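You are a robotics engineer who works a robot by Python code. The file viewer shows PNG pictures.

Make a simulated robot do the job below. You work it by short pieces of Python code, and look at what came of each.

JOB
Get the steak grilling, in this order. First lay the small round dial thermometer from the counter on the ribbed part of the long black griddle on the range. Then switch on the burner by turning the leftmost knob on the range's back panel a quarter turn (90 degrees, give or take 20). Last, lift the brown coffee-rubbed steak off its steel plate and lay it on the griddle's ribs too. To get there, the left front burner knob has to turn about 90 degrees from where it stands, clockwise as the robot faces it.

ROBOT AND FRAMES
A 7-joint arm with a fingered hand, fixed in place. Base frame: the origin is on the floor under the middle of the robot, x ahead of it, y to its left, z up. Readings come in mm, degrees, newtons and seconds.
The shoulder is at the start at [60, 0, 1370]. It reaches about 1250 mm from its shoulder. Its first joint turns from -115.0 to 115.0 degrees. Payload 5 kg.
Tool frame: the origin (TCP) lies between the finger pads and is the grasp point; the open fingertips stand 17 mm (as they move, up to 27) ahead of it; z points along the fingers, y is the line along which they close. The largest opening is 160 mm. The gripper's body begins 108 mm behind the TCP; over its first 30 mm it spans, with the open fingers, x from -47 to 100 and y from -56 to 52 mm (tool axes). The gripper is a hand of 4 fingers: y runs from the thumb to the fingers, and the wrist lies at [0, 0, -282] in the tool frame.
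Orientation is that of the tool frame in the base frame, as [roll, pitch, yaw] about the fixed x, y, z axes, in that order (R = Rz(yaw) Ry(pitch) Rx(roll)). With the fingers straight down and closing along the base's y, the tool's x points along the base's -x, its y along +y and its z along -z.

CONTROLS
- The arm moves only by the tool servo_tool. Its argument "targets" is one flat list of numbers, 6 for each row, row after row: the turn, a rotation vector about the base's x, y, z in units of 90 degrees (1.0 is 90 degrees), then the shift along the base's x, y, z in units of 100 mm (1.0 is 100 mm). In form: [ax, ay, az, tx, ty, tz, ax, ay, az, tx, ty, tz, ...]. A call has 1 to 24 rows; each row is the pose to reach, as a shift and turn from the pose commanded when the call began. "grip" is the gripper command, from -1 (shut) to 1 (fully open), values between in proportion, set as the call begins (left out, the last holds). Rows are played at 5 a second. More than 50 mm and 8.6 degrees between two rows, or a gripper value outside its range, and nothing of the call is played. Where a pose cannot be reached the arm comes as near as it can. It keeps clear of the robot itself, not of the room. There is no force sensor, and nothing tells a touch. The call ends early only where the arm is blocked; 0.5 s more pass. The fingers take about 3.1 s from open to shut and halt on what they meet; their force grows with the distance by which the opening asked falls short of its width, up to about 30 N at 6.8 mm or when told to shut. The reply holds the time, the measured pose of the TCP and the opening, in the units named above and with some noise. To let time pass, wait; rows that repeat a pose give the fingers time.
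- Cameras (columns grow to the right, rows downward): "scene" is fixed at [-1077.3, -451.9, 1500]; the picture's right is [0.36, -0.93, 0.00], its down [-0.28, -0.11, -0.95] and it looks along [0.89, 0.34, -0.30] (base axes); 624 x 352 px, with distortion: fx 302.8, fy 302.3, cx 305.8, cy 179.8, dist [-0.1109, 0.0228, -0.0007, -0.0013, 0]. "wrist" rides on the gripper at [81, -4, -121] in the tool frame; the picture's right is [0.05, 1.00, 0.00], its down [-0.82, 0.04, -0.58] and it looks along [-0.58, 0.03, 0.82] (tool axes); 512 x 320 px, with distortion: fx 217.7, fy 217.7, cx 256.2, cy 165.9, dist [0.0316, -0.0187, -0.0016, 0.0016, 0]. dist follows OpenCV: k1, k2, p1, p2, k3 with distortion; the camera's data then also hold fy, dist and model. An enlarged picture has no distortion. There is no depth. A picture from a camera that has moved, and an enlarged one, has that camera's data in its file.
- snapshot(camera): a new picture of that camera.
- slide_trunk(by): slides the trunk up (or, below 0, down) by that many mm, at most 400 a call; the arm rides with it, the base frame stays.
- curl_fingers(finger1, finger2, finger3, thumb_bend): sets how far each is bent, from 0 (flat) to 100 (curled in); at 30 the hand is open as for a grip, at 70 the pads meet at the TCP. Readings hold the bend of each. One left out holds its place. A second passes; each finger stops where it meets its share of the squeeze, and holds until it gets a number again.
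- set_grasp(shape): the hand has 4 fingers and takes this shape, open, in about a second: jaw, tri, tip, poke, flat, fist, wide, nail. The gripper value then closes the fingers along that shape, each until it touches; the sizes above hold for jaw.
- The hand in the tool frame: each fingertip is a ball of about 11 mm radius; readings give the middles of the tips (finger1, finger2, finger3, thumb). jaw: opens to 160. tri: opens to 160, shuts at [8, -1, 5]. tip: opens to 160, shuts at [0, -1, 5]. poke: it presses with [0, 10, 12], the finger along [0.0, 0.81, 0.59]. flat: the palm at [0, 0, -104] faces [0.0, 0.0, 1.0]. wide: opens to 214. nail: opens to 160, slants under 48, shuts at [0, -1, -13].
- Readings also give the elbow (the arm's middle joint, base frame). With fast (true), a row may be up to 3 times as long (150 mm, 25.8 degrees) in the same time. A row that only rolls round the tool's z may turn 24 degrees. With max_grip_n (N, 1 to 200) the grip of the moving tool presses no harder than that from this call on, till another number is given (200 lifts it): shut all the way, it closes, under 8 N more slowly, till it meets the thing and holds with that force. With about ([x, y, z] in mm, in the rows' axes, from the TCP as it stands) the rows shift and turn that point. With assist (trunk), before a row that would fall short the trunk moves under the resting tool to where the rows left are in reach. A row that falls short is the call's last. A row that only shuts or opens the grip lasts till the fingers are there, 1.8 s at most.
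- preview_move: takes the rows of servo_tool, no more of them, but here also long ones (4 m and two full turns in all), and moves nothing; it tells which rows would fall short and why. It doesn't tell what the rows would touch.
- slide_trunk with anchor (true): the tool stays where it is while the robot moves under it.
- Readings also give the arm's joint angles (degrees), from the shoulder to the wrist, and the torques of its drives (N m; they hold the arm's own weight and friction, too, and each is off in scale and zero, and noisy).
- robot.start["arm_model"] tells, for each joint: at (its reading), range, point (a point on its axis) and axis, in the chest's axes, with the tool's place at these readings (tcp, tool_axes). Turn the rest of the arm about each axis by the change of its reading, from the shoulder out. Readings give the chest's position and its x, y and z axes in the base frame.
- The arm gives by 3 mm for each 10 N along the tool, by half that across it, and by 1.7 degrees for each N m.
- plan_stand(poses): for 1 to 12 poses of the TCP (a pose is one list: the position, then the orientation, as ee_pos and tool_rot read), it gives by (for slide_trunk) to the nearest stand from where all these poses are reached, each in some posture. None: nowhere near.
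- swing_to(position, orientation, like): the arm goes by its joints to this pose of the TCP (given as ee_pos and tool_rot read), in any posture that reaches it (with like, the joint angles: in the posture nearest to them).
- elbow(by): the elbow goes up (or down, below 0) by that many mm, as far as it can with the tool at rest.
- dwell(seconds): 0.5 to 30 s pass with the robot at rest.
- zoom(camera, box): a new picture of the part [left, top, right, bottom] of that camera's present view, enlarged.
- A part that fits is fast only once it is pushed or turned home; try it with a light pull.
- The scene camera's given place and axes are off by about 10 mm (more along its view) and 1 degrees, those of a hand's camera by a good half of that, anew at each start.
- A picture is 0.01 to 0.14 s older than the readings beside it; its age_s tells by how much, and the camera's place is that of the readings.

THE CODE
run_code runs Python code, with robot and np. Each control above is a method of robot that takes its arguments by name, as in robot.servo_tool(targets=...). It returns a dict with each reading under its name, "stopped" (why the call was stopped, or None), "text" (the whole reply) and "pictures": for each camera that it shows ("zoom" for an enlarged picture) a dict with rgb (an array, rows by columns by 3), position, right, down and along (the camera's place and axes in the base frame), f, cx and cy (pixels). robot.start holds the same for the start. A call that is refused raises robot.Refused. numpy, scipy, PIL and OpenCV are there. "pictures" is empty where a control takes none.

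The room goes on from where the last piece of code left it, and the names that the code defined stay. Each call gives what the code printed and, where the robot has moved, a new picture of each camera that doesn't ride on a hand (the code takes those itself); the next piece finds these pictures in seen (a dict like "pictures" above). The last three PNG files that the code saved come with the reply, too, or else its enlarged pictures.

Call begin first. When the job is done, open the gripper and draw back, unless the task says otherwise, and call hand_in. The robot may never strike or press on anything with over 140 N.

Request:
begin()

```text
The code runs in /workdir/runs/start0.
clock: 0.0
ee_pos: [637.2, -54.7, 1294.5]
tool_rot: [-180.0, 0.0, -179.9]
finger_gap: 160.0
shape: jaw
bend: [30.0, 30.0, 30.0, 30.0]
fingertips: [[30.5, 89.7, 6.7], [0.0, 90.0, 6.7], [-29.9, 90.4, 6.7], [0.1, -91.7, 3.9]]
joint angles: [12.7, 17.9, 8.8, 111.3, -3.5, 51.1, -92.1]
joint torques: [0.74, -31.33, -0.2, -13.34, 0.0, 0.05, 0.0]
elbow: [253.6, -40.7, 1832.5]
trunk travel left (down, up): [-725.0, 265.0]
chest position: [-1.1, -0.0, 1369.6]
chest axes: [[1.0, -0.0004, -0.0001], [0.0004, 1.0, -0.0001], [0.0001, 0.0001, 1.0]]
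at 0 s; pictures: scene
```

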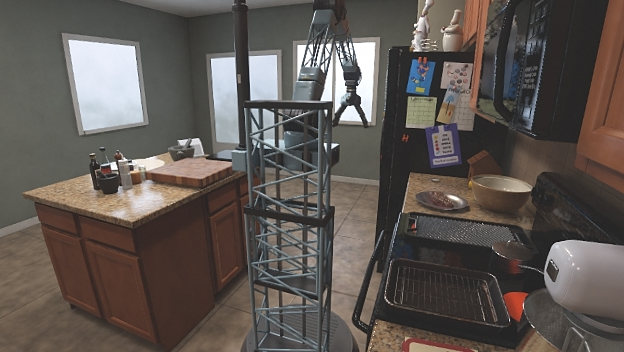

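```python
print(robot.start.keys())
print(robot.start['arm_model'])
r=robot.snapshot(camera='wrist')
print(r['text'])
from PIL import Image
def save(p,name,s=1):
    im=Image.fromarray(p['rgb'])
    if s!=1: im=im.resize((im.width*s,im.height*s),Image.LANCZOS)
    im.save(name)
save(r['pictures']['wrist'],'w.png',2)
print({k:v for k,v in r['pictures']['wrist'].items() if k!='rgb'})
z=robot.zoom(camera='scene',box=[380,150,624,300])
save(z['pictures']['zoom'],'z.png')
print({k:v for k,v in z['pictures']['zoom'].items() if k!='rgb'}, z['pictures']['zoom']['rgb'].shape)
```

```text
dict_keys(['stopped', 'text', 'clock', 'ee_pos', 'tool_rot', 'finger_gap', 'shape', 'bend', 'fingertips', 'joint angles', 'joint torques', 'elbow', 'trunk travel left (down, up)', 'chest position', 'chest axes', 'pictures', 'arm_model'])
{'at': [12.69, 17.91, 8.81, 111.29, -3.46, 51.05, -92.11], 'range': [[-112.0, 112.0], [-18.0, 155.0], [-147.0, 147.0], [2.0, 147.0], [-164.0, 164.0], [-115.0, 115.0], [-172.0, 172.0]], 'point': [[59.9, -0.1, -99.9], [59.9, -0.1, 0.1], [104.8, -10.2, 142.6], [250.7, -36.3, 462.0], [392.3, -44.2, 402.8], [635.8, -53.1, 205.8], [635.8, -53.1, 135.8]], 'axis': [[0.0001, 0.0001, -1.0], [0.2197, 0.9756, 0.0001], [0.3, -0.0676, 0.9515], [0.0749, 0.9961, 0.0472], [0.7772, -0.0287, -0.6287], [0.0371, 0.9993, 0.0003], [0.0, 0.0003, -1.0]], 'slides': [False, False, False, False, False, False, False], 'tcp': [635.8, -53.1, -75.9], 'tool_axes': [[-1.0, 0.0003, 0.0], [0.0003, 1.0, 0.0003], [0.0, 0.0003, -1.0]]}
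taken
{'position': array([ 553.9,  -57.6, 1416. ]), 'right': array([-0.0504,  0.9987,  0.001 ]), 'down': array([0.8152, 0.0406, 0.5777]), 'along': array([ 0.577 ,  0.03  , -0.8163]), 'f': 217.7, 'cx': 256.2, 'cy': 165.9, 'fy': 217.7, 'dist': array([ 0.0316, -0.0187, -0.0016,  0.0016,  0.    ]), 'model': 'radial', 'age_s': 0.122}
{'position': array([-1077.3,  -451.9,  1500. ]), 'right': array([ 0.3607, -0.9327,  0.    ]), 'down': array([-0.2789, -0.1079, -0.9542]), 'along': array([ 0.89  ,  0.3442, -0.2991]), 'f': 619.2, 'cx': -132.9, 'cy': 68.0, 'age_s': 0.108} (350, 624, 3)
at 0 s; pictures: w.png, z.png
```

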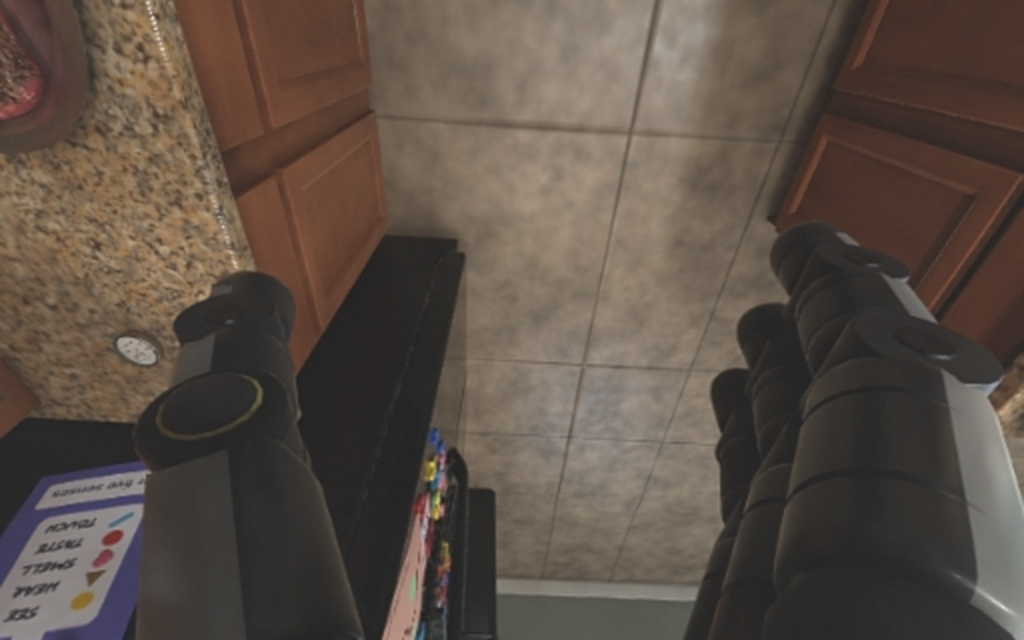

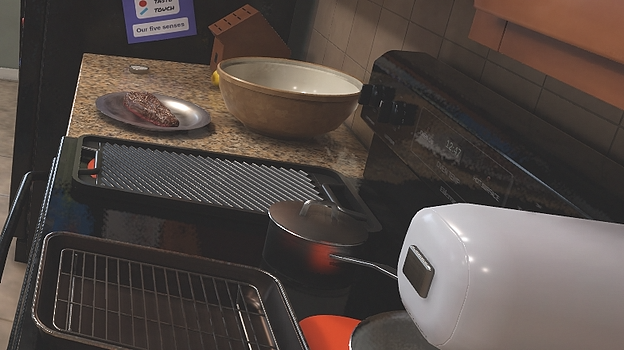

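```python
import cv2
from scipy.spatial.transform import Rotation as Rot
def ray(p,u,v):
    if 'dist' in p and p.get('dist') is not None:
        K=np.array([[p['f'],0,p['cx']],[0,p.get('fy',p['f']),p['cy']],[0,0,1]])
        x,y=cv2.undistortPoints(np.array([[[u,v]]],float),K,np.array(p['dist'],float))[0,0]
    else:
        x=(u-p['cx'])/p['f']; y=(v-p['cy'])/p['f']
    d=x*np.array(p['right'])+y*np.array(p['down'])+np.array(p['along'])
    return np.array(p['position'],float), d/np.linalg.norm(d)
def hit(p,u,v,z):
    o,d=ray(p,u,v); return o+d*(z-o[2])/d[2]
def tri(obs):
    A=np.zeros((3,3));b=np.zeros(3)
    for p,u,v in obs:
        o,d=ray(p,u,v);M=np.eye(3)-np.outer(d,d);A+=M;b+=M@o
    X=np.linalg.solve(A,b)
    res=[np.linalg.norm(np.cross(X-ray(p,u,v)[0],ray(p,u,v)[1])) for p,u,v in obs]
    return X,np.round(res,1)
def proj(p,X):
    X=np.atleast_2d(np.array(X,float))-np.array(p['position'])
    c=np.stack([X@p['right'],X@p['down'],X@p['along']],1)
    K=np.array([[p['f'],0,p['cx']],[0,p.get('fy',p['f']),p['cy']],[0,0,1]])
    dist=np.array(p['dist'],float) if p.get('dist') is not None else np.zeros(5)
    return cv2.projectPoints(c,np.zeros(3),np.zeros(3),K,dist)[0][:,0]
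np.set_printoptions(precision=1,suppress=True)
w0=r['pictures']['wrist']; z0=z['pictures']['zoom']
print('thermo',tri([(w0,137/2,349/2),(z0,139,68)]))
for n,(u,v) in dict(steak=(150,108),gr1=(82,137),gr2=(72,185),gr3=(335,170),gr4=(380,230),pot=(318,220),bowl=(290,75),cfront=(84,54),cf2=(66,135),rf=(4,350)).items():
    print(n,hit(z0,u,v,920))
for i,b in enumerate([[500,160,604,220],[390,160,494,220],[390,200,560,295]]):
    zz=robot.zoom(camera='scene',box=b); save(zz['pictures']['zoom'],f'z{i}.png',2); globals()[f'zs{i}']=zz['pictures']['zoom']
```

```text
thermo (array([ 967.1, -578.3,  915.3]), array([1.7, 1.7]))
steak [ 589.6 -594.8  920. ]
gr1 [ 330.5 -439.8  920. ]
gr2 [  80.1 -433.5  920. ]
gr3 [ 342.1 -932.9  920. ]
gr4 [ 102.1 -934.5  920. ]
pot [ 101.8 -845.   920. ]
bowl [ 1043.6 -1002.2   920. ]
cfront [1059.9 -410.3  920. ]
cf2 [ 329.2 -404.4  920. ]
rf [-411.1 -381.7  920. ]
at 0 s; pictures: z0.png, z1.png, z2.png
```

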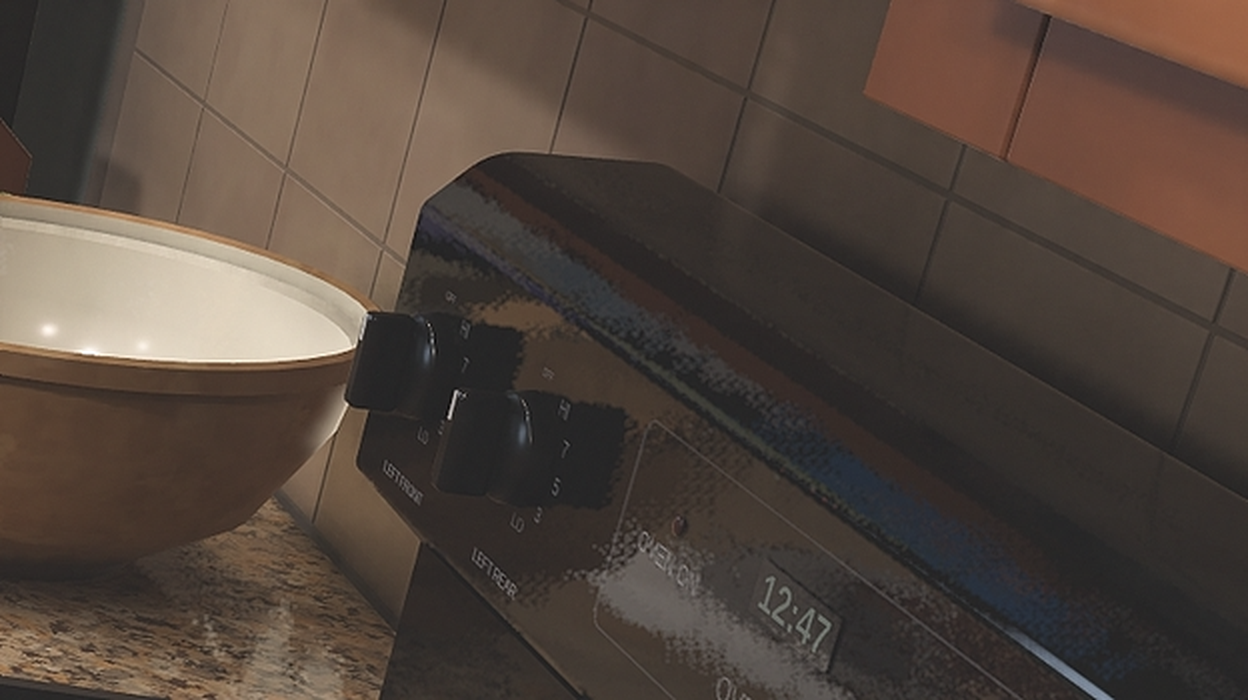

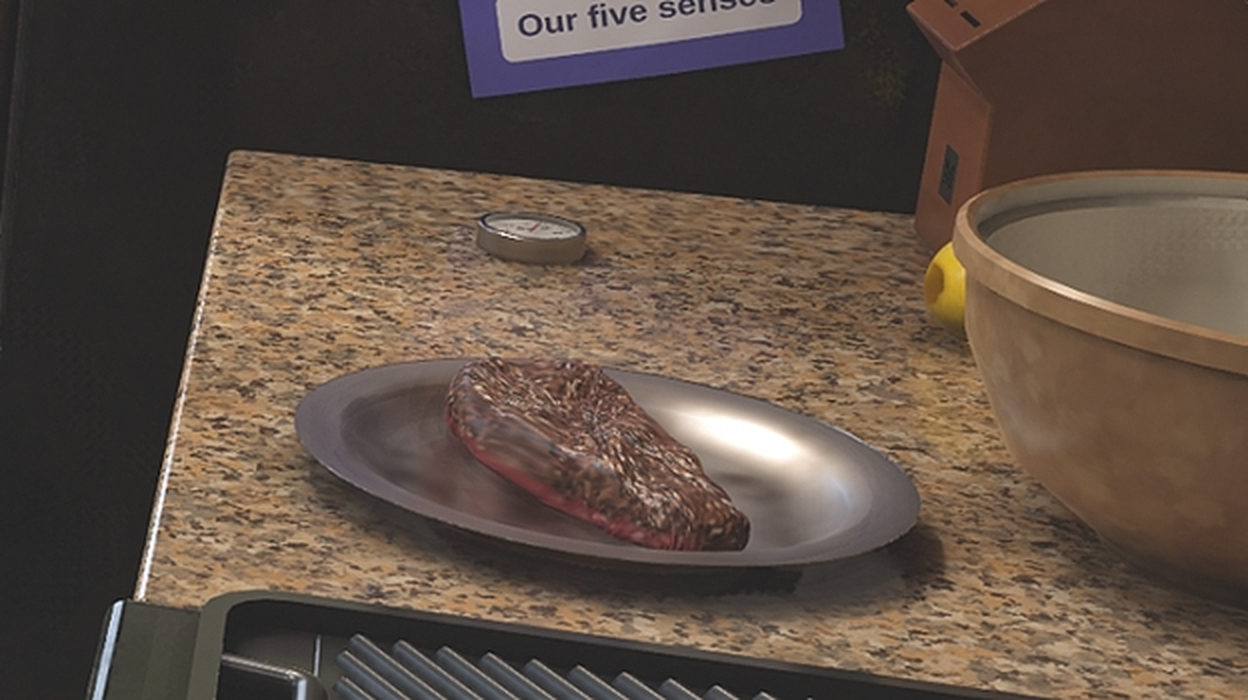

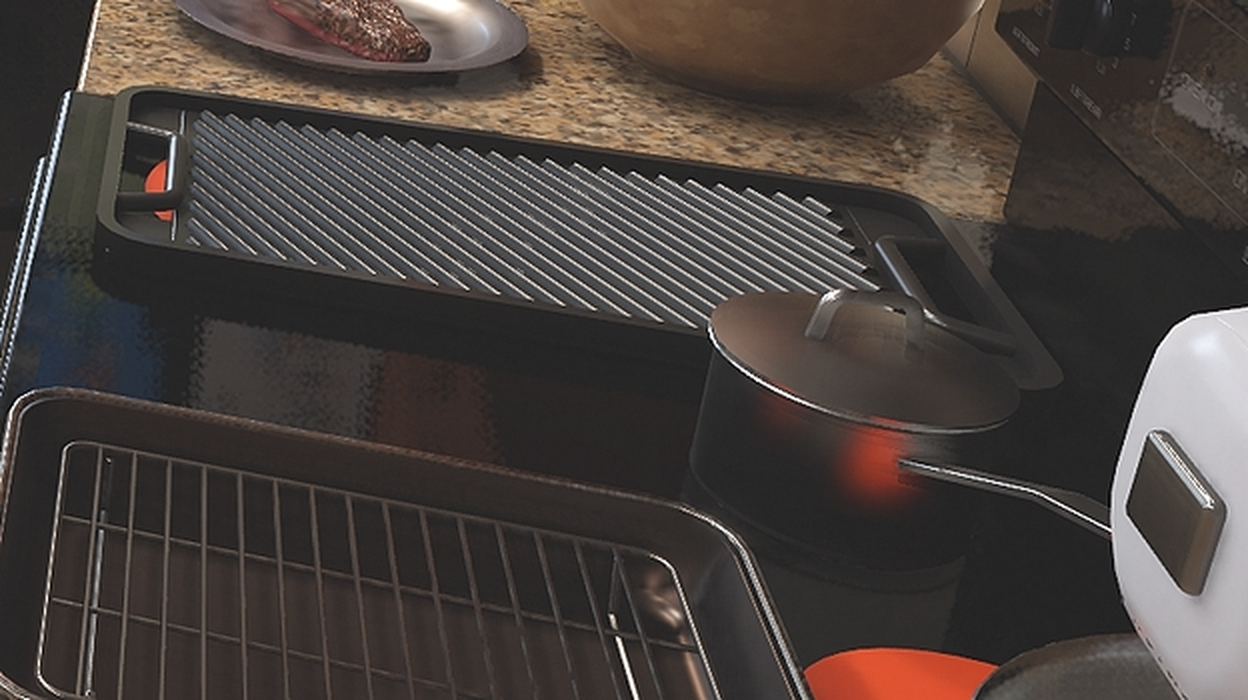

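```python
sc=robot.snapshot(camera='scene')['pictures']['scene']
def hitax(p,u,v,ax,val):
    o,d=ray(p,u,v); return o+d*(val-o[ax])/d[ax]
print('mw far', hitax(sc,478,112,0,330),'mw near',hitax(sc,530,137,0,-430), hitax(sc,577,142,0,-430))
print('knob', hitax(zs0,360/2,360/2,0,280),hitax(zs0,430/2,360/2,0,280))
zz=robot.zoom(camera='scene',box=[380,0,624,180]); za=zz['pictures']['zoom']; save(za,'z0.png',2)
zz=robot.zoom(camera='scene',box=[220,0,420,180]); save(zz['pictures']['zoom'],'z1.png',2)
```

```text
mw far [ 330.  -674.7 1408.8] mw near [-430.  -653.  1417.5] [-430.  -734.4 1414.9]
knob [ 280.  -922.6 1104.9] [ 280.  -945.  1107.8]
at 0 s; pictures: z0.png, z1.png
```

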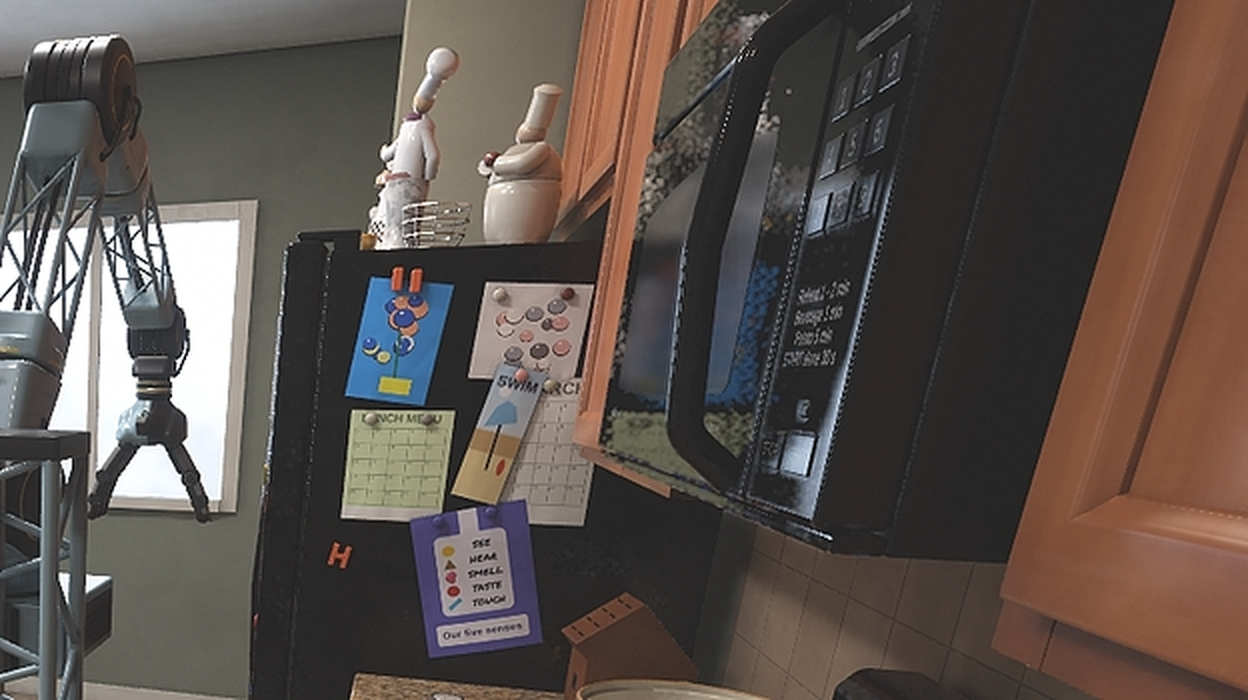

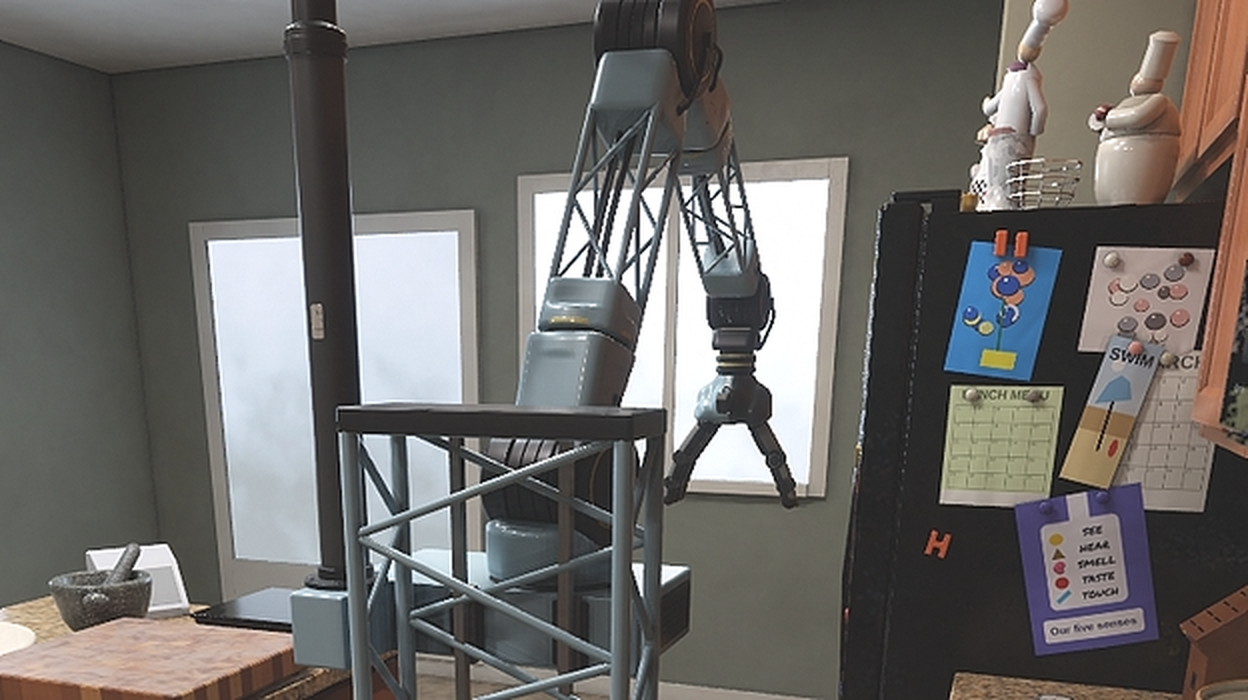

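```python
S={'r':robot.start}
def upd(r):
    if 'ee_pos' in r: S['r']=r
    return r
def curP(): return np.array(S['r']['ee_pos'],float)
def curR(): return Rot.from_euler('xyz',S['r']['tool_rot'],degrees=True)
def ori(az,tilt,roll=0):
    a=np.radians(az);t=np.radians(tilt)
    zt=np.array([np.sin(t)*np.cos(a),np.sin(t)*np.sin(a),-np.cos(t)])
    xt=np.array([np.cos(t)*np.cos(a),np.cos(t)*np.sin(a),np.sin(t)])
    return Rot.from_matrix(np.stack([xt,np.cross(zt,xt),zt],1))*Rot.from_euler('z',roll,degrees=True)
def eul(R): return [float(x) for x in R.as_euler('xyz',degrees=True)]
def st(r=None):
    r=r or S['r']
    print('t',r.get('clock'),'pos',r['ee_pos'],'rot',r['tool_rot'],'gap',r['finger_gap'],'stopped',r['stopped'])
    print('  q',r['joint angles'],'elbow',r['elbow'],'chest z',r['chest position'][2]); print('  tau',r['joint torques'])
C={'P':curP(),'R':curR()}
def sync(): C['P']=curP(); C['R']=curR()
def rows_to(P,R,step=35,ang=7,P0=None,R0=None):
    P0=C['P'] if P0 is None else P0; R0=C['R'] if R0 is None else R0
    dP=np.array(P,float)-P0; rv=(R*R0.inv()).as_rotvec(degrees=True)
    n=max(1,int(np.ceil(max(np.linalg.norm(dP)/step,np.linalg.norm(rv)/ang))))
    return n,dP,rv
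def prev(P,R):
    n,dP,rv=rows_to(P,R); n=min(n,24)
    t=[]
    for i in range(1,n+1): t+=list(rv*i/n/90)+list(dP*i/n/100)
    print(robot.preview_move(targets=[float(x) for x in t])['text'])
def go(P=None,R=None,step=35,ang=7,verbose=True,**kw):
    P=C['P'] if P is None else np.array(P,float); R=C['R'] if R is None else R
    n,dP,rv=rows_to(P,R,step,ang)
    done=0
    while done<n:
        m=min(24,n-done); t=[]
        for i in range(1,m+1): t+=list(rv*i/n/90)+list(dP*i/n/100)
        r=upd(robot.servo_tool(targets=[float(x) for x in t],**kw))
        C['P']=C['P']+dP*m/n; C['R']=Rot.from_rotvec(rv*m/n,degrees=True)*C['R']
        done+=m
        if r['stopped']:
            print('STOPPED',r['text']); sync(); return r
    if verbose: st()
    e=np.linalg.norm(curP()-C['P']); ea=np.degrees((curR()*C['R'].inv()).magnitude())
    if e>4 or ea>1.5: print('ERR',curP()-C['P'],ea, r['text'])
    return r
def wsnap(name=None,s=2):
    p=robot.snapshot(camera='wrist')['pictures']['wrist']
    if name: save(p,name,s)
    return p
def zoom(cam,box,name=None,s=2):
    p=robot.zoom(camera=cam,box=[int(b) for b in box])['pictures']['zoom']
    if name: save(p,name,s)
    return p
print(eul(ori(0,0,180)), eul(ori(0,0,0)))
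r=go(R=ori(0,0,-90)); print(r['text'])
```

```text
[180.0, 0.0, -180.0] [180.0, 0.0, 0.0]
t 3.0 pos [636.8, -54.4, 1294.2] rot [-179.9, -0.3, 89.5] gap 160.0 stopped None
  q [-0.5, 17.9, -6.9, 111.3, 3.0, 51.1, -7.5] elbow [250.9, -4.0, 1833.9] chest z 1369.6
  tau [0.31, -31.38, -1.93, -13.54, 0.01, 0.03, -0.03]
clock: 3.0
ee_pos: [636.8, -54.4, 1294.2]
tool_rot: [-179.9, -0.3, 89.5]
finger_gap: 160.0
shape: jaw
bend: [30.0, 30.0, 30.0, 30.0]
fingertips: [[30.4, 90.1, 5.6], [0.0, 90.0, 6.7], [-29.8, 89.7, 6.2], [0.1, -91.7, 3.9]]
joint angles: [-0.5, 17.9, -6.9, 111.3, 3.0, 51.1, -7.5]
joint torques: [0.31, -31.38, -1.93, -13.54, 0.01, 0.03, -0.03]
elbow: [250.9, -4.0, 1833.9]
joints allow a turn about the tool's z of: [230.0, -220.0]
trunk travel left (down, up): [-725.0, 265.0]
chest position: [-1.1, -0.0, 1369.6]
chest axes: [[1.0, 0.0, 0.0], [0.0, 1.0, -0.0001], [0.0, 0.0001, 1.0]]
at 3 s; pictures: scene
```

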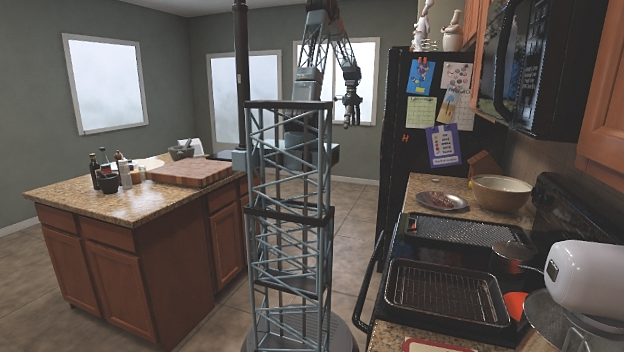

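```python
go(R=ori(-5,0,0))
prev([620,-450,1230],ori(-40,25))
go([620,-450,1230],ori(-40,25))
wa=wsnap('w.png')
```

```text
t 6.2 pos [637.4, -54.3, 1294.9] rot [-180.0, -0.2, -5.5] gap 160.0 stopped None
  q [-15.0, 19.1, -24.2, 111.3, 9.9, 51.5, 81.3] elbow [256.2, 34.5, 1827.5] chest z 1369.6
  tau [0.51, -30.16, -3.58, -13.08, -0.16, -0.12, -0.06]
every row is in reach
fingertips at the last pose, as now bent (base frame): [[583.0, -536.0, 1237.0], [563.0, -519.0, 1223.0], [542.0, -501.0, 1211.0], [679.0, -379.0, 1226.0]]
t 9.1 pos [615.9, -448.7, 1231.4] rot [-179.9, -25.1, -40.2] gap 160.0 stopped None
  q [19.9, 27.5, -23.4, 112.5, 31.9, 19.1, 63.5] elbow [304.6, -103.8, 1795.5] chest z 1369.6
  tau [0.78, -36.12, -5.17, -12.08, -0.12, -0.91, 0.03]
ERR [-4.1  1.3  1.4] 0.20751775029091094 clock: 9.1
ee_pos: [615.9, -448.7, 1231.4]
tool_rot: [-179.9, -25.1, -40.2]
finger_gap: 160.0
shape: jaw
bend: [30.0, 30.0, 30.0, 30.0]
fingertips: [[30.4, 90.1, 5.6], [0.7, 89.9, 5.5], [-29.8, 89.7, 6.2], [0.1, -91.7, 3.9]]
joint angles: [19.9, 27.5, -23.4, 112.5, 31.9, 19.1, 63.5]
joint torques: [0.78, -36.12, -5.17, -12.08, -0.12, -0.91, 0.03]
elbow: [304.6, -103.8, 1795.5]
joints allow a turn about the tool's z of: [140.0, -320.0]
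trunk travel left (down, up): [-725.0, 265.0]
chest position: [-1.0, 0.4, 1369.6]
chest axes: [[1.0, 0.0001, -0.0002], [-0.0001, 1.0, -0.0004], [0.0002, 0.0004, 1.0]]
at 9 s; pictures: scene, w.png
```

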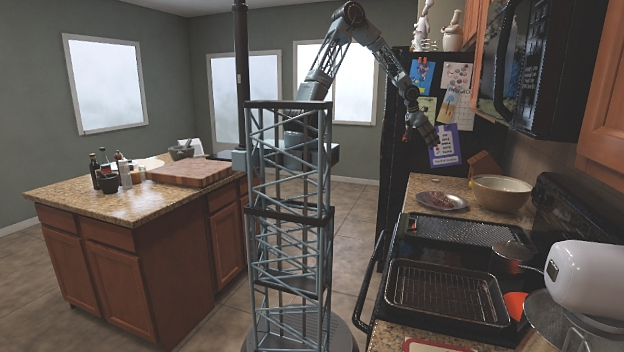

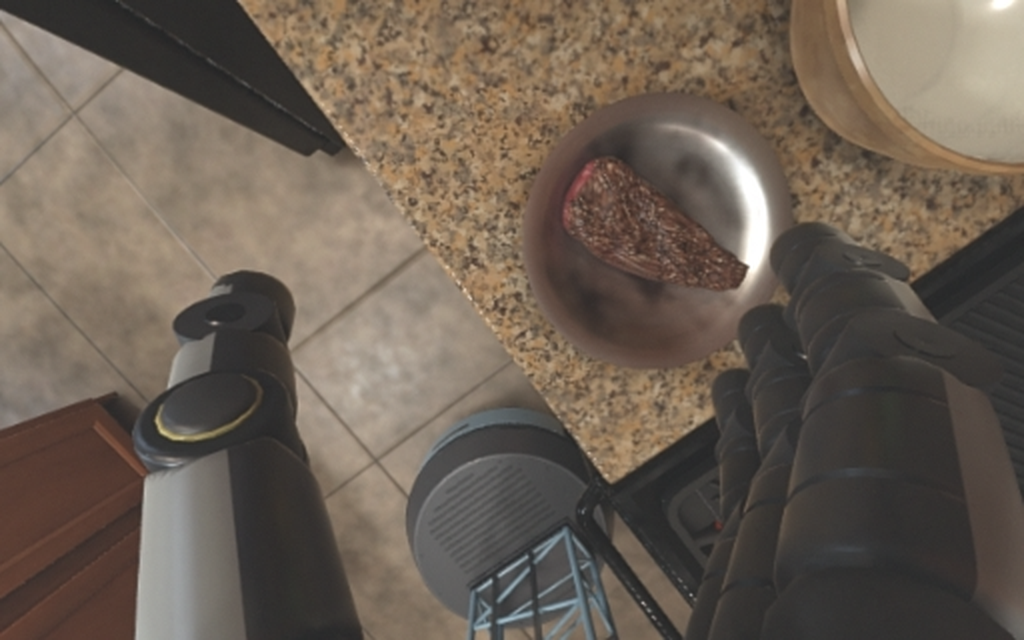

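```python
wa_z=zoom('wrist',[250,35,410,195])
r=upd(robot.slide_trunk(by=-170,anchor=True)); st(); sync()
go([300,-560,1180],ori(-65,35))
wb=wsnap('w.png')
```

```text
t 12.2 pos [616.5, -449.1, 1232.0] rot [-179.9, -25.2, -40.2] gap 160.0 stopped None
  q [8.6, 17.8, -36.7, 103.9, 18.6, 37.5, 76.1] elbow [241.5, -54.4, 1662.4] chest z 1199.6
  tau [0.86, -29.06, -4.64, -14.85, 0.07, -0.97, -0.08]
t 14.7 pos [301.4, -561.5, 1179.5] rot [179.6, -34.8, -64.6] gap 160.0 stopped None
  q [26.1, 6.4, -43.5, 128.3, 26.8, 13.6, 62.4] elbow [126.1, -64.7, 1692.9] chest z 1199.6
  tau [0.83, -18.45, -2.67, -14.04, 0.09, -1.23, -0.13]
at 15 s; pictures: scene, w.png
```

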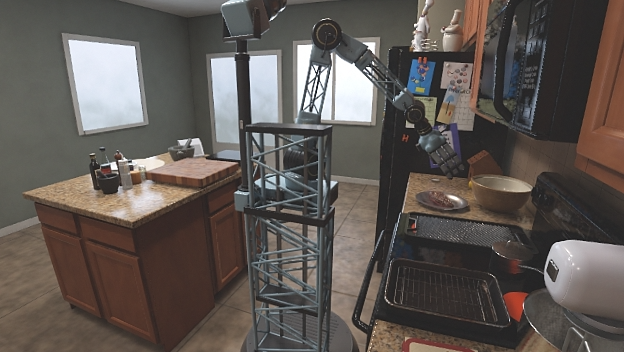

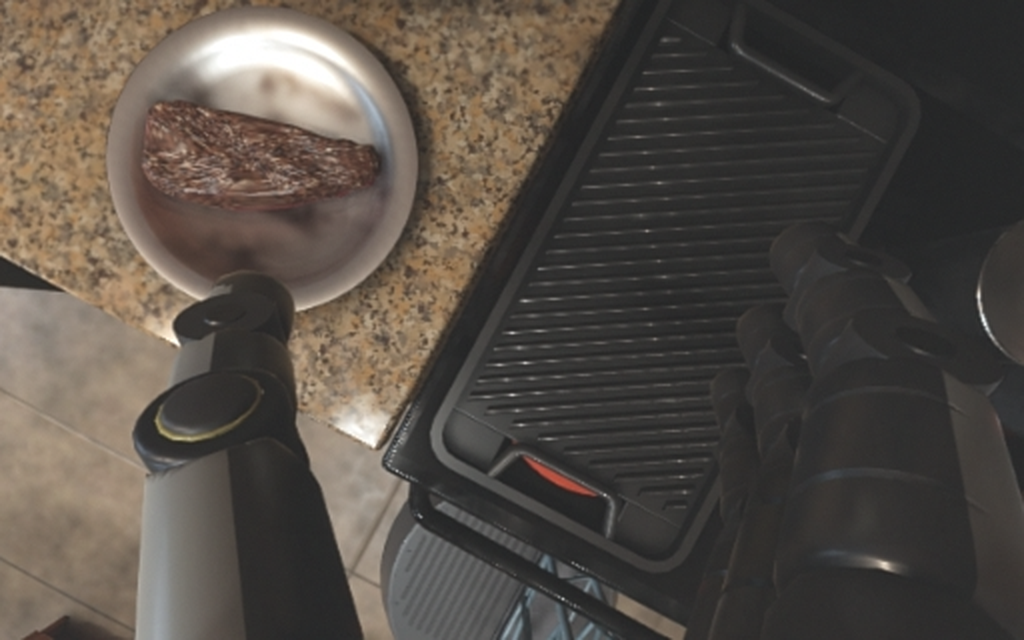

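```python
go([200,-640,1160],ori(-90,45))
wc=wsnap('w1.png')
prev([270,-760,1130],ori(-90,80))
go([270,-760,1130],ori(-90,80))
wd=wsnap('w2.png')
```

```text
t 16.0 pos [200.1, -641.8, 1160.9] rot [-180.0, -44.6, -90.2] gap 160.0 stopped None
  q [29.2, 14.9, -48.2, 129.0, 34.1, -2.6, 73.5] elbow [180.1, -104.8, 1676.0] chest z 1199.6
  tau [0.92, -22.01, -4.98, -12.48, -0.07, -1.57, -0.06]
every row is in reach
fingertips at the last pose, as now bent (base frame): [[179.0, -771.0, 1158.0], [179.0, -766.0, 1128.0], [179.0, -761.0, 1099.0], [361.0, -764.0, 1128.0]]
t 18.0 pos [270.4, -758.9, 1128.5] rot [179.8, -79.9, -90.1] gap 160.0 stopped None
  q [44.1, 37.0, -26.3, 124.2, 25.3, -53.8, 95.2] elbow [285.9, -246.8, 1573.2] chest z 1200.0
  tau [0.15, -36.81, -6.83, -8.86, -0.03, -2.2, -0.02]
at 18 s; pictures: scene, w1.png, w2.png
```

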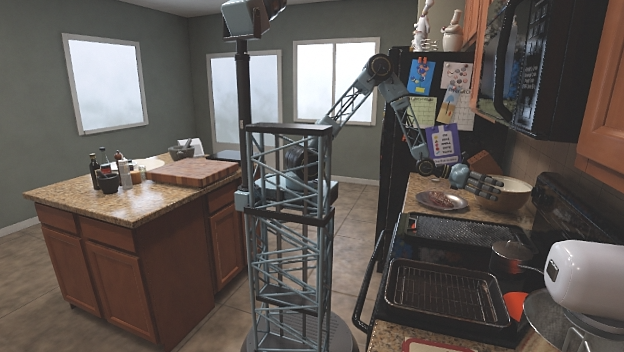

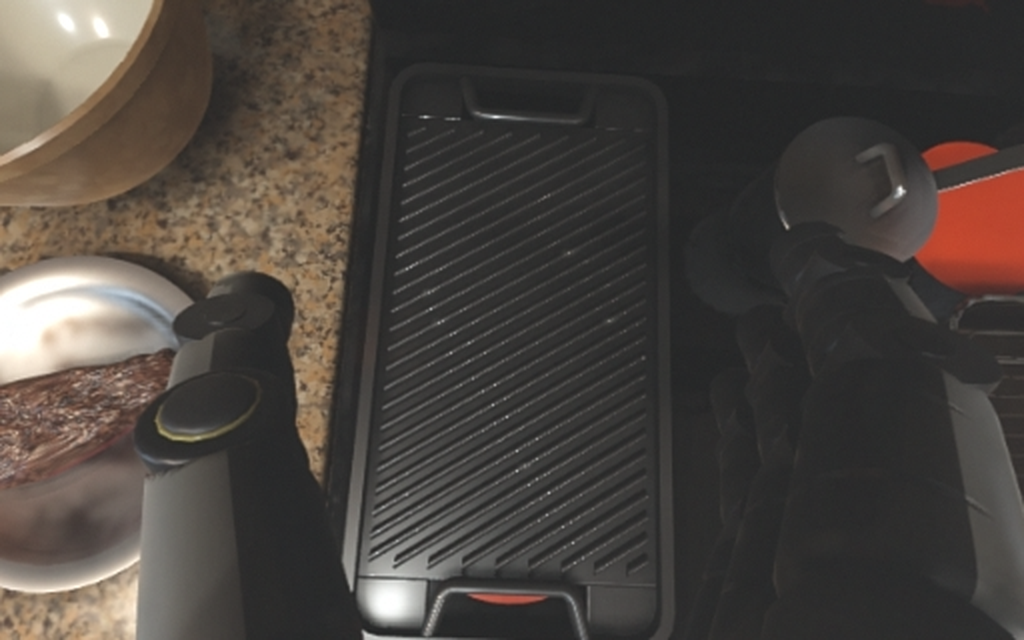

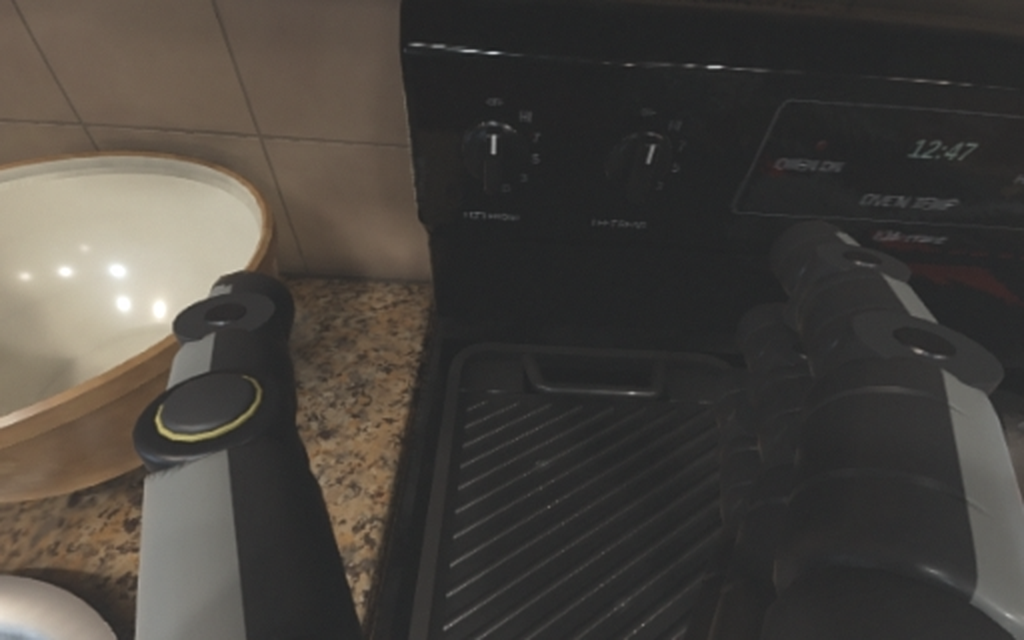

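```python
def saveg(p,name,s=2,g=0.55):
    a=(p['rgb']/255.)**g
    a=(a-np.percentile(a,0.5))/(np.percentile(a,99.7)-np.percentile(a,0.5))
    im=Image.fromarray((np.clip(a,0,1)*255).astype(np.uint8)); im.resize((im.width*s,im.height*s),Image.LANCZOS).save(name)
k1=zoom('wrist',[200,35,300,125]); saveg(k1,'k1.png',2); print(k1['rgb'].shape)
go([190,-780,1130],ori(-85,82))
we=wsnap('w2.png')
u,v=proj(we,[280,-925,1105])[0]; print(u,v)
k2=zoom('wrist',[u-50,v-45,u+50,v+45]); saveg(k2,'k2.png',2)
```

```text
(320, 512, 3)
t 19.1 pos [190.1, -780.1, 1130.5] rot [180.0, -81.6, -85.2] gap 160.0 stopped None
  q [54.9, 37.4, -27.1, 126.1, 6.2, -60.2, 104.0] elbow [238.0, -282.6, 1573.6] chest z 1200.0
  tau [0.51, -36.97, -6.71, -8.64, 0.32, -1.98, -0.11]
192.76853792858893 88.79408146729605
at 19 s; pictures: scene, k1.png, w2.png, k2.png
```

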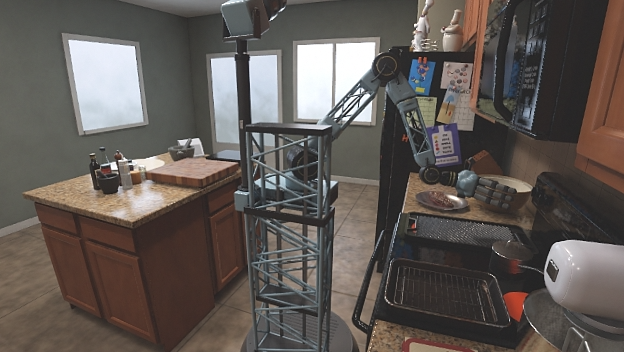

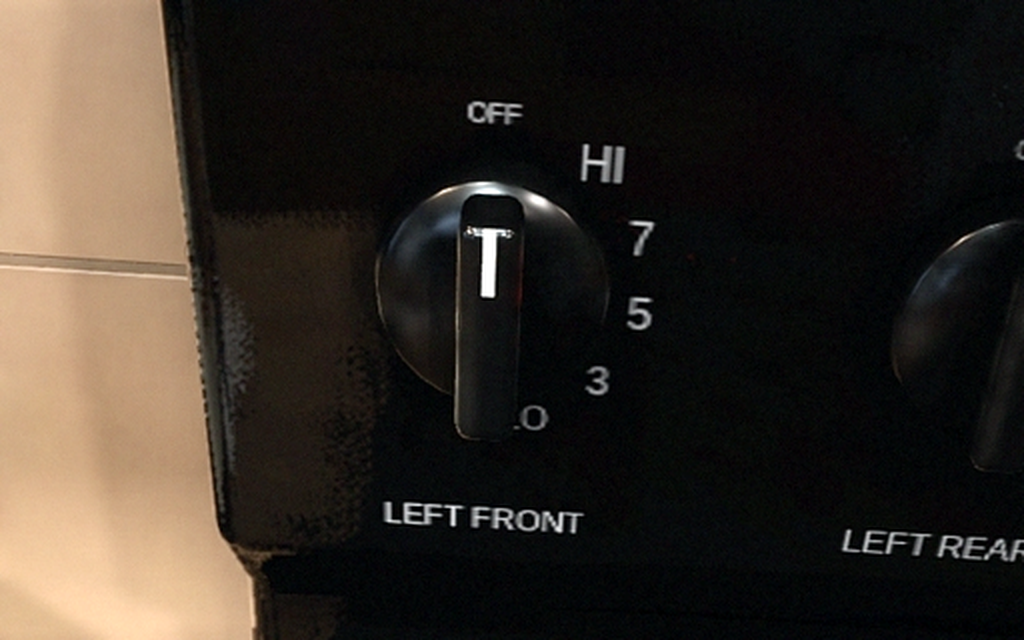

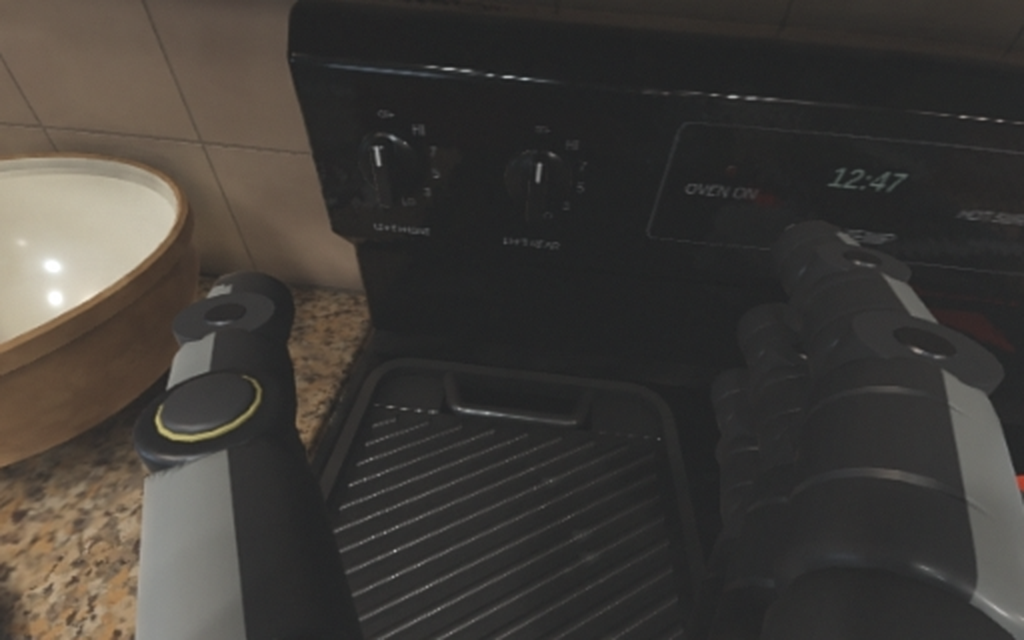

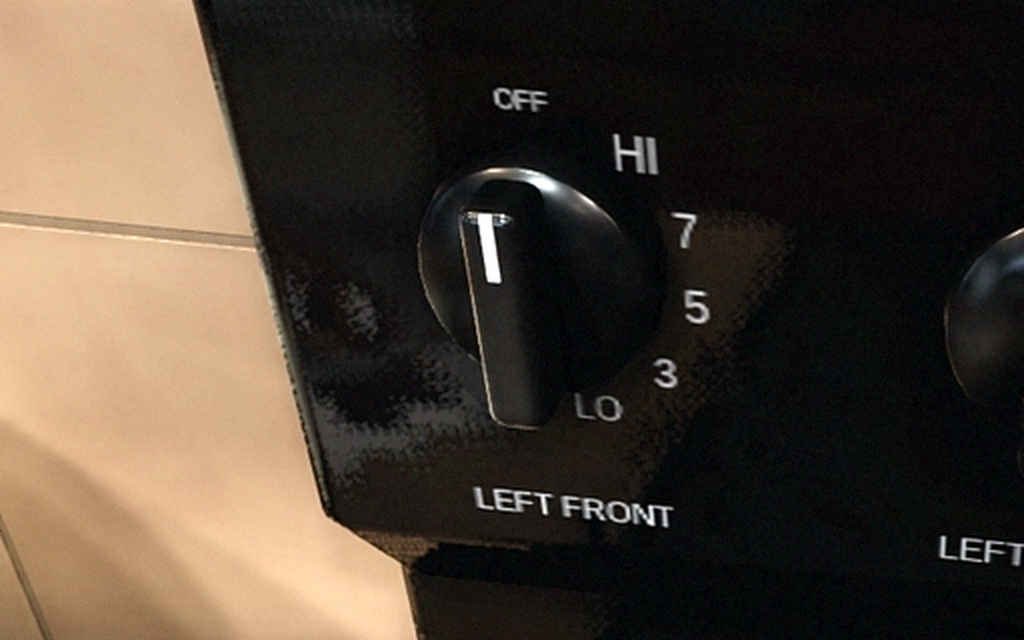

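```python
def T(*obs):  # obs in 2x picture coordinates
    return tri([(p,(u-.5)/2,(v-.5)/2) for p,u,v in obs])
def H(p,u,v,z): return hit(p,(u-.5)/2,(v-.5)/2,z)
pts=dict(OFF=((495,113),(520,100),(450,297)),HI=((603,164),(636,155),(465,330)),n7=((642,238),(685,230),(465,365)),n5=((639,314),(697,307),None),n3=((597,381),(665,374),None),LF=((483,517),(574,508),(403,482)),
 marktop=((489,230),(485,214),None),markbot=((488,297),(494,282),None),barbot=((484,438),(515,428),None))
for n,(a,b,c) in pts.items():
    print(n,T((k1,*a),(k2,*b)), T((k1,*a),(k2,*b),(zs0,*c)) if c else '')
print('griddle')
print(T((wb,731,45),(wc,474,116),(wd,541,388),(we,450,408)))
print(T((wb,834,104),(wc,583,122),(wd,656,394),(we,580,423)))
print(T((wb,455,407),(wc,358,577)))
for uv in [(403,116),(648,131),(358,577),(655,587)]: print(H(wc,*uv,935))
print('steak tip',T((wa,746,268),(wb,378,155),(wc,168,350)))
```

```text
OFF (array([ 284.7, -955.4, 1132.1]), array([0.5, 0.5])) (array([ 283.3, -947.7, 1134.2]), array([1.4, 1.3, 0.8]))
HI (array([ 264.9, -955.1, 1124.6]), array([0.5, 0.5])) (array([ 264.1, -948.1, 1126.7]), array([1.4, 1.2, 0.8]))
n7 (array([ 256.7, -953.9, 1112.4]), array([0.4, 0.4])) (array([ 256.2, -947.9, 1114.6]), array([1. , 1. , 0.5]))
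n5 (array([ 255.9, -955.4, 1097.4]), array([0.3, 0.3])) 
n3 (array([ 263.2, -955.1, 1083.4]), array([0.3, 0.3])) 
LF (array([ 285.5, -956.1, 1051. ]), array([0.4, 0.4])) (array([ 284.2, -948.5, 1055.2]), array([1.3, 1.3, 0.8]))
marktop (array([ 284.6, -930.4, 1121.6]), array([0.3, 0.3])) 
markbot (array([ 284.5, -929.3, 1110.5]), array([0.3, 0.3])) 
barbot (array([ 284.7, -928.6, 1083.8]), array([0.5, 0.5])) 
griddle
(array([ 237.6, -876.7,  937.5]), array([2.7, 3.4, 2.8, 3.3]))
(array([ 132.8, -882.2,  928.5]), array([7.1, 1.9, 6.1, 2.7]))
(array([ 305.1, -476.9,  932.4]), array([1., 1.]))
[ 300.  -871.5  935. ]
[  73.4 -869.4  935. ]
[ 304.9 -478.7  935. ]
[  73.4 -477.1  935. ]
steak tip (array([ 473.7, -646. ,  929.9]), array([1.1, 4.9, 4.9]))
at 19 s; pictures: none, as the robot has not moved
```

```python
views=[]
def wview(name=None):
    r=robot.snapshot(camera='wrist'); p=r['pictures']['wrist']
    if name: save(p,name,2)
    views.append(p); return p
go([300,-560,1170],ori(-65,45))
go([480,-560,1120],ori(-55,35)); robot.dwell(seconds=0.5); v1=wview()
go([700,-560,1120],ori(-40,35)); robot.dwell(seconds=0.5); v2=wview('w1.png')
prev([880,-540,1080],ori(-32,35))
go([880,-540,1080],ori(-32,35)); robot.dwell(seconds=0.5); v3=wview('w2.png')
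```

```text
t 21.5 pos [297.6, -559.3, 1170.0] rot [179.7, -44.9, -64.7] gap 160.0 stopped None
  q [57.8, 4.3, -10.4, 135.7, -29.5, -5.5, 117.4] elbow [94.5, -70.0, 1696.2] chest z 1200.0
  tau [0.87, -20.58, -0.95, -12.79, -0.08, -1.44, -0.03]
t 23.3 pos [479.2, -561.4, 1119.8] rot [-179.9, -34.7, -55.1] gap 160.0 stopped None
  q [63.8, 18.4, 12.9, 119.4, -34.1, 9.4, 124.3] elbow [153.9, -171.4, 1660.9] chest z 1200.1
  tau [-0.14, -30.56, 0.35, -13.11, -0.23, -0.94, -0.04]
t 25.7 pos [700.8, -559.2, 1119.3] rot [179.7, -34.5, -39.9] gap 160.0 stopped None
  q [56.5, 33.5, 21.1, 95.9, -32.1, 20.0, 115.0] elbow [243.6, -250.4, 1592.5] chest z 1199.9
  tau [1.04, -41.48, 2.87, -14.28, -0.4, -1.02, 0.0]
every row is in reach
fingertips at the last pose, as now bent (base frame): [[855.0, -631.0, 1091.0], [834.0, -618.0, 1074.0], [814.0, -605.0, 1057.0], [930.0, -463.0, 1076.0]]
t 27.8 pos [877.3, -541.0, 1078.2] rot [179.9, -34.5, -32.0] gap 160.0 stopped None
  q [46.6, 50.1, 23.3, 71.7, -32.7, 28.7, 109.8] elbow [352.8, -285.2, 1493.8] chest z 1200.2
  tau [0.54, -50.43, 4.63, -15.06, -0.41, -0.87, -0.05]
at 28 s; pictures: scene, w1.png, w2.png
```

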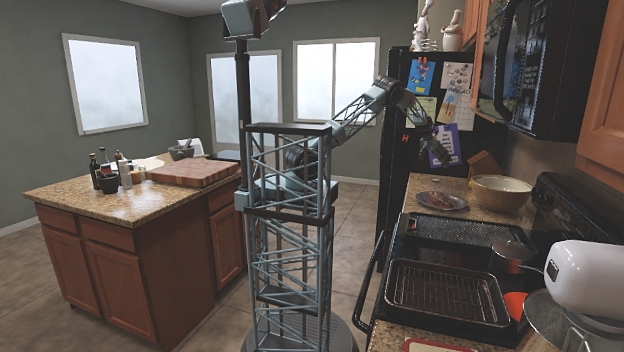

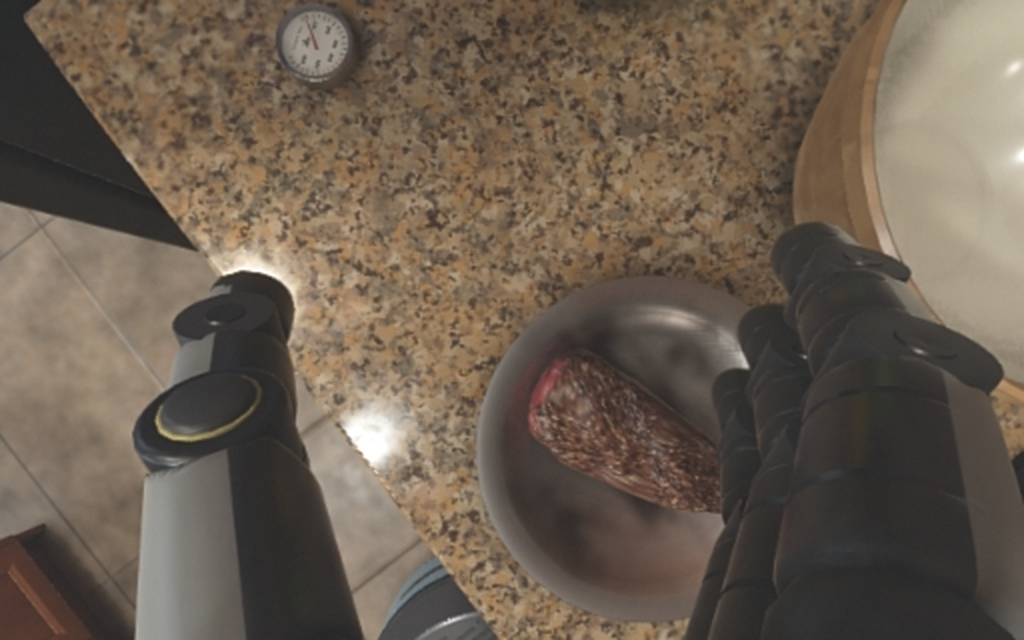

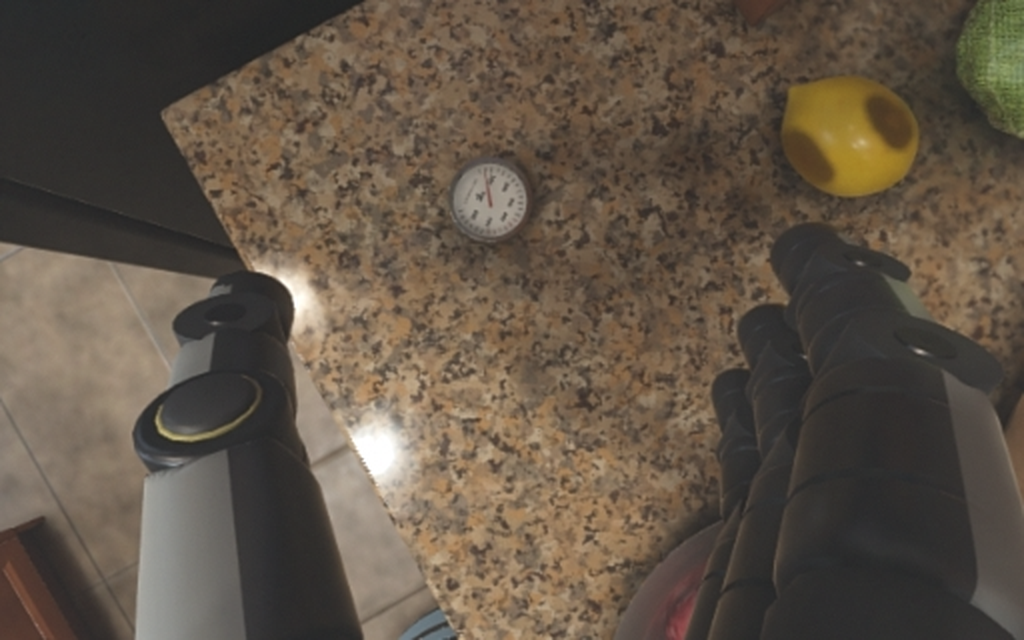

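```python
go([820,-520,1060],ori(-32,20,-60)); robot.dwell(seconds=0.5); v4=wview()
go([800,-540,1050],ori(-32,20,50)); robot.dwell(seconds=0.5); v5=wview()
go([850,-530,1040],ori(-32,50,0)); robot.dwell(seconds=0.5); v6=wview('w1.png')
allv=[w0,wa,wb,wc,wd]+views
# static finger mask
mask=np.full((640,1024),255,np.uint8)
cv2.fillPoly(mask,[np.array([(120,640),(120,400),(165,290),(230,255),(305,280),(315,420),(380,640)]),np.array([(670,640),(700,365),(730,300),(765,215),(840,210),(925,255),(1024,370),(1024,640)])],0)
sift=cv2.SIFT_create(4000,contrastThreshold=0.02)
F=[]
for p in allv:
    g=cv2.resize(cv2.cvtColor(p['rgb'],cv2.COLOR_RGB2GRAY),None,fx=2,fy=2,interpolation=cv2.INTER_CUBIC)
    k,d=sift.detectAndCompute(g,mask); uv=(np.array([x.pt for x in k])-.5)/2
    X=np.array([hit(p,u,v,912) for u,v in uv]); F.append((uv,d,X))
bf=cv2.BFMatcher(); M=[]
for i in range(len(allv)):
    for j in range(i+1,len(allv)):
        mm=[a for a,b in bf.knnMatch(F[i][1],F[j][1],k=2) if a.distance<0.75*b.distance]
        idx=np.array([(a.queryIdx,a.trainIdx) for a in mm]).reshape(-1,2)
        if len(idx)<10: continue
        Xi=F[i][2][idx[:,0]];Xj=F[j][2][idx[:,1]]
        ok=(np.linalg.norm(Xi-Xj,axis=1)<30)&(Xi[:,1]<-410)&(Xi[:,0]>340)&(Xi[:,0]<1060)&(np.hypot(Xi[:,0]-560,Xi[:,1]+595)>135)&(Xi[:,1]>-720)
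        idx=idx[ok]
        if len(idx)<12: continue
        Hm,inl=cv2.findHomography(Xi[ok][:,:2],Xj[ok][:,:2],cv2.RANSAC,1.5)
        idx=idx[inl[:,0]>0]
        if len(idx)<12: continue
        idx=idx[np.random.permutation(len(idx))[:60]]
        M.append((i,j,idx)); print(i,j,len(idx),np.mean(F[i][2][idx[:,0]]-F[j][2][idx[:,1]],0))
```

```text
t 30.5 pos [818.4, -521.0, 1060.2] rot [162.5, -9.4, 29.7] gap 160.0 stopped None
  q [55.8, 53.8, 40.1, 70.6, -42.4, 48.6, 51.5] elbow [321.7, -335.1, 1470.1] chest z 1200.9
  tau [0.8, -50.01, 8.09, -13.83, -0.25, -0.71, 0.04]
t 34.7 pos [798.4, -540.1, 1048.4] rot [-164.4, -12.5, -83.6] gap 160.0 stopped None
  q [47.1, 48.9, 18.2, 72.1, -17.5, 41.6, 145.8] elbow [343.2, -284.5, 1497.4] chest z 1200.2
  tau [0.83, -51.56, 3.75, -14.95, -0.12, -0.7, 0.0]
t 37.5 pos [849.0, -529.1, 1040.1] rot [179.8, -49.4, -31.6] gap 160.0 stopped None
  q [29.2, 45.2, -7.8, 91.0, -45.6, -8.1, 137.6] elbow [392.6, -192.8, 1521.5] chest z 1199.1
  tau [0.94, -47.68, -2.89, -14.05, -0.01, -0.97, -0.03]
0 1 30 [4.6 7.1 0. ]
0 2 29 [ 8. 10.  0.]
0 5 30 [6.  8.7 0. ]
0 6 18 [2.9 7.6 0. ]
0 7 16 [1.4 5.6 0. ]
1 2 60 [3.7 2.7 0. ]
1 5 60 [1.2 1.1 0. ]
1 6 60 [-1.9  0.1  0. ]
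1 7 60 [-3.4 -1.5  0. ]
1 8 60 [-4.3  4.5  0. ]
1 9 60 [-2.9 -5.   0. ]
1 10 60 [-4.3  0.8  0. ]
2 3 50 [-1.6  2.4  0. ]
2 5 60 [-2.  -1.3  0. ]
2 6 60 [-5.8 -2.7  0. ]
2 7 60 [-7.4 -4.3  0. ]
2 8 60 [-8.4  1.9  0. ]
2 9 60 [-7.2 -8.   0. ]
2 10 48 [-8.7 -2.4  0. ]
3 5 40 [-0.1 -3.   0. ]
5 6 60 [-3.  -1.1  0. ]
5 7 60 [-4.7 -2.7  0. ]
5 8 60 [-5.7  3.4  0. ]
5 9 60 [-4.3 -6.4  0. ]
5 10 60 [-5.8 -0.6  0. ]
6 7 60 [-1.9 -1.7  0. ]
6 8 60 [-3.   4.8  0. ]
6 9 60 [-1.3 -5.3  0. ]
6 10 60 [-2.8  0.5  0. ]
7 8 60 [-1.2  6.2  0. ]
7 9 60 [ 0.7 -3.6  0. ]
7 10 60 [-0.8  2.3  0. ]
8 9 60 [ 1.6 -9.9  0. ]
8 10 60 [ 0.3 -4.2  0. ]
9 10 60 [-1.6  5.8  0. ]
at 38 s; pictures: scene, w1.png
```

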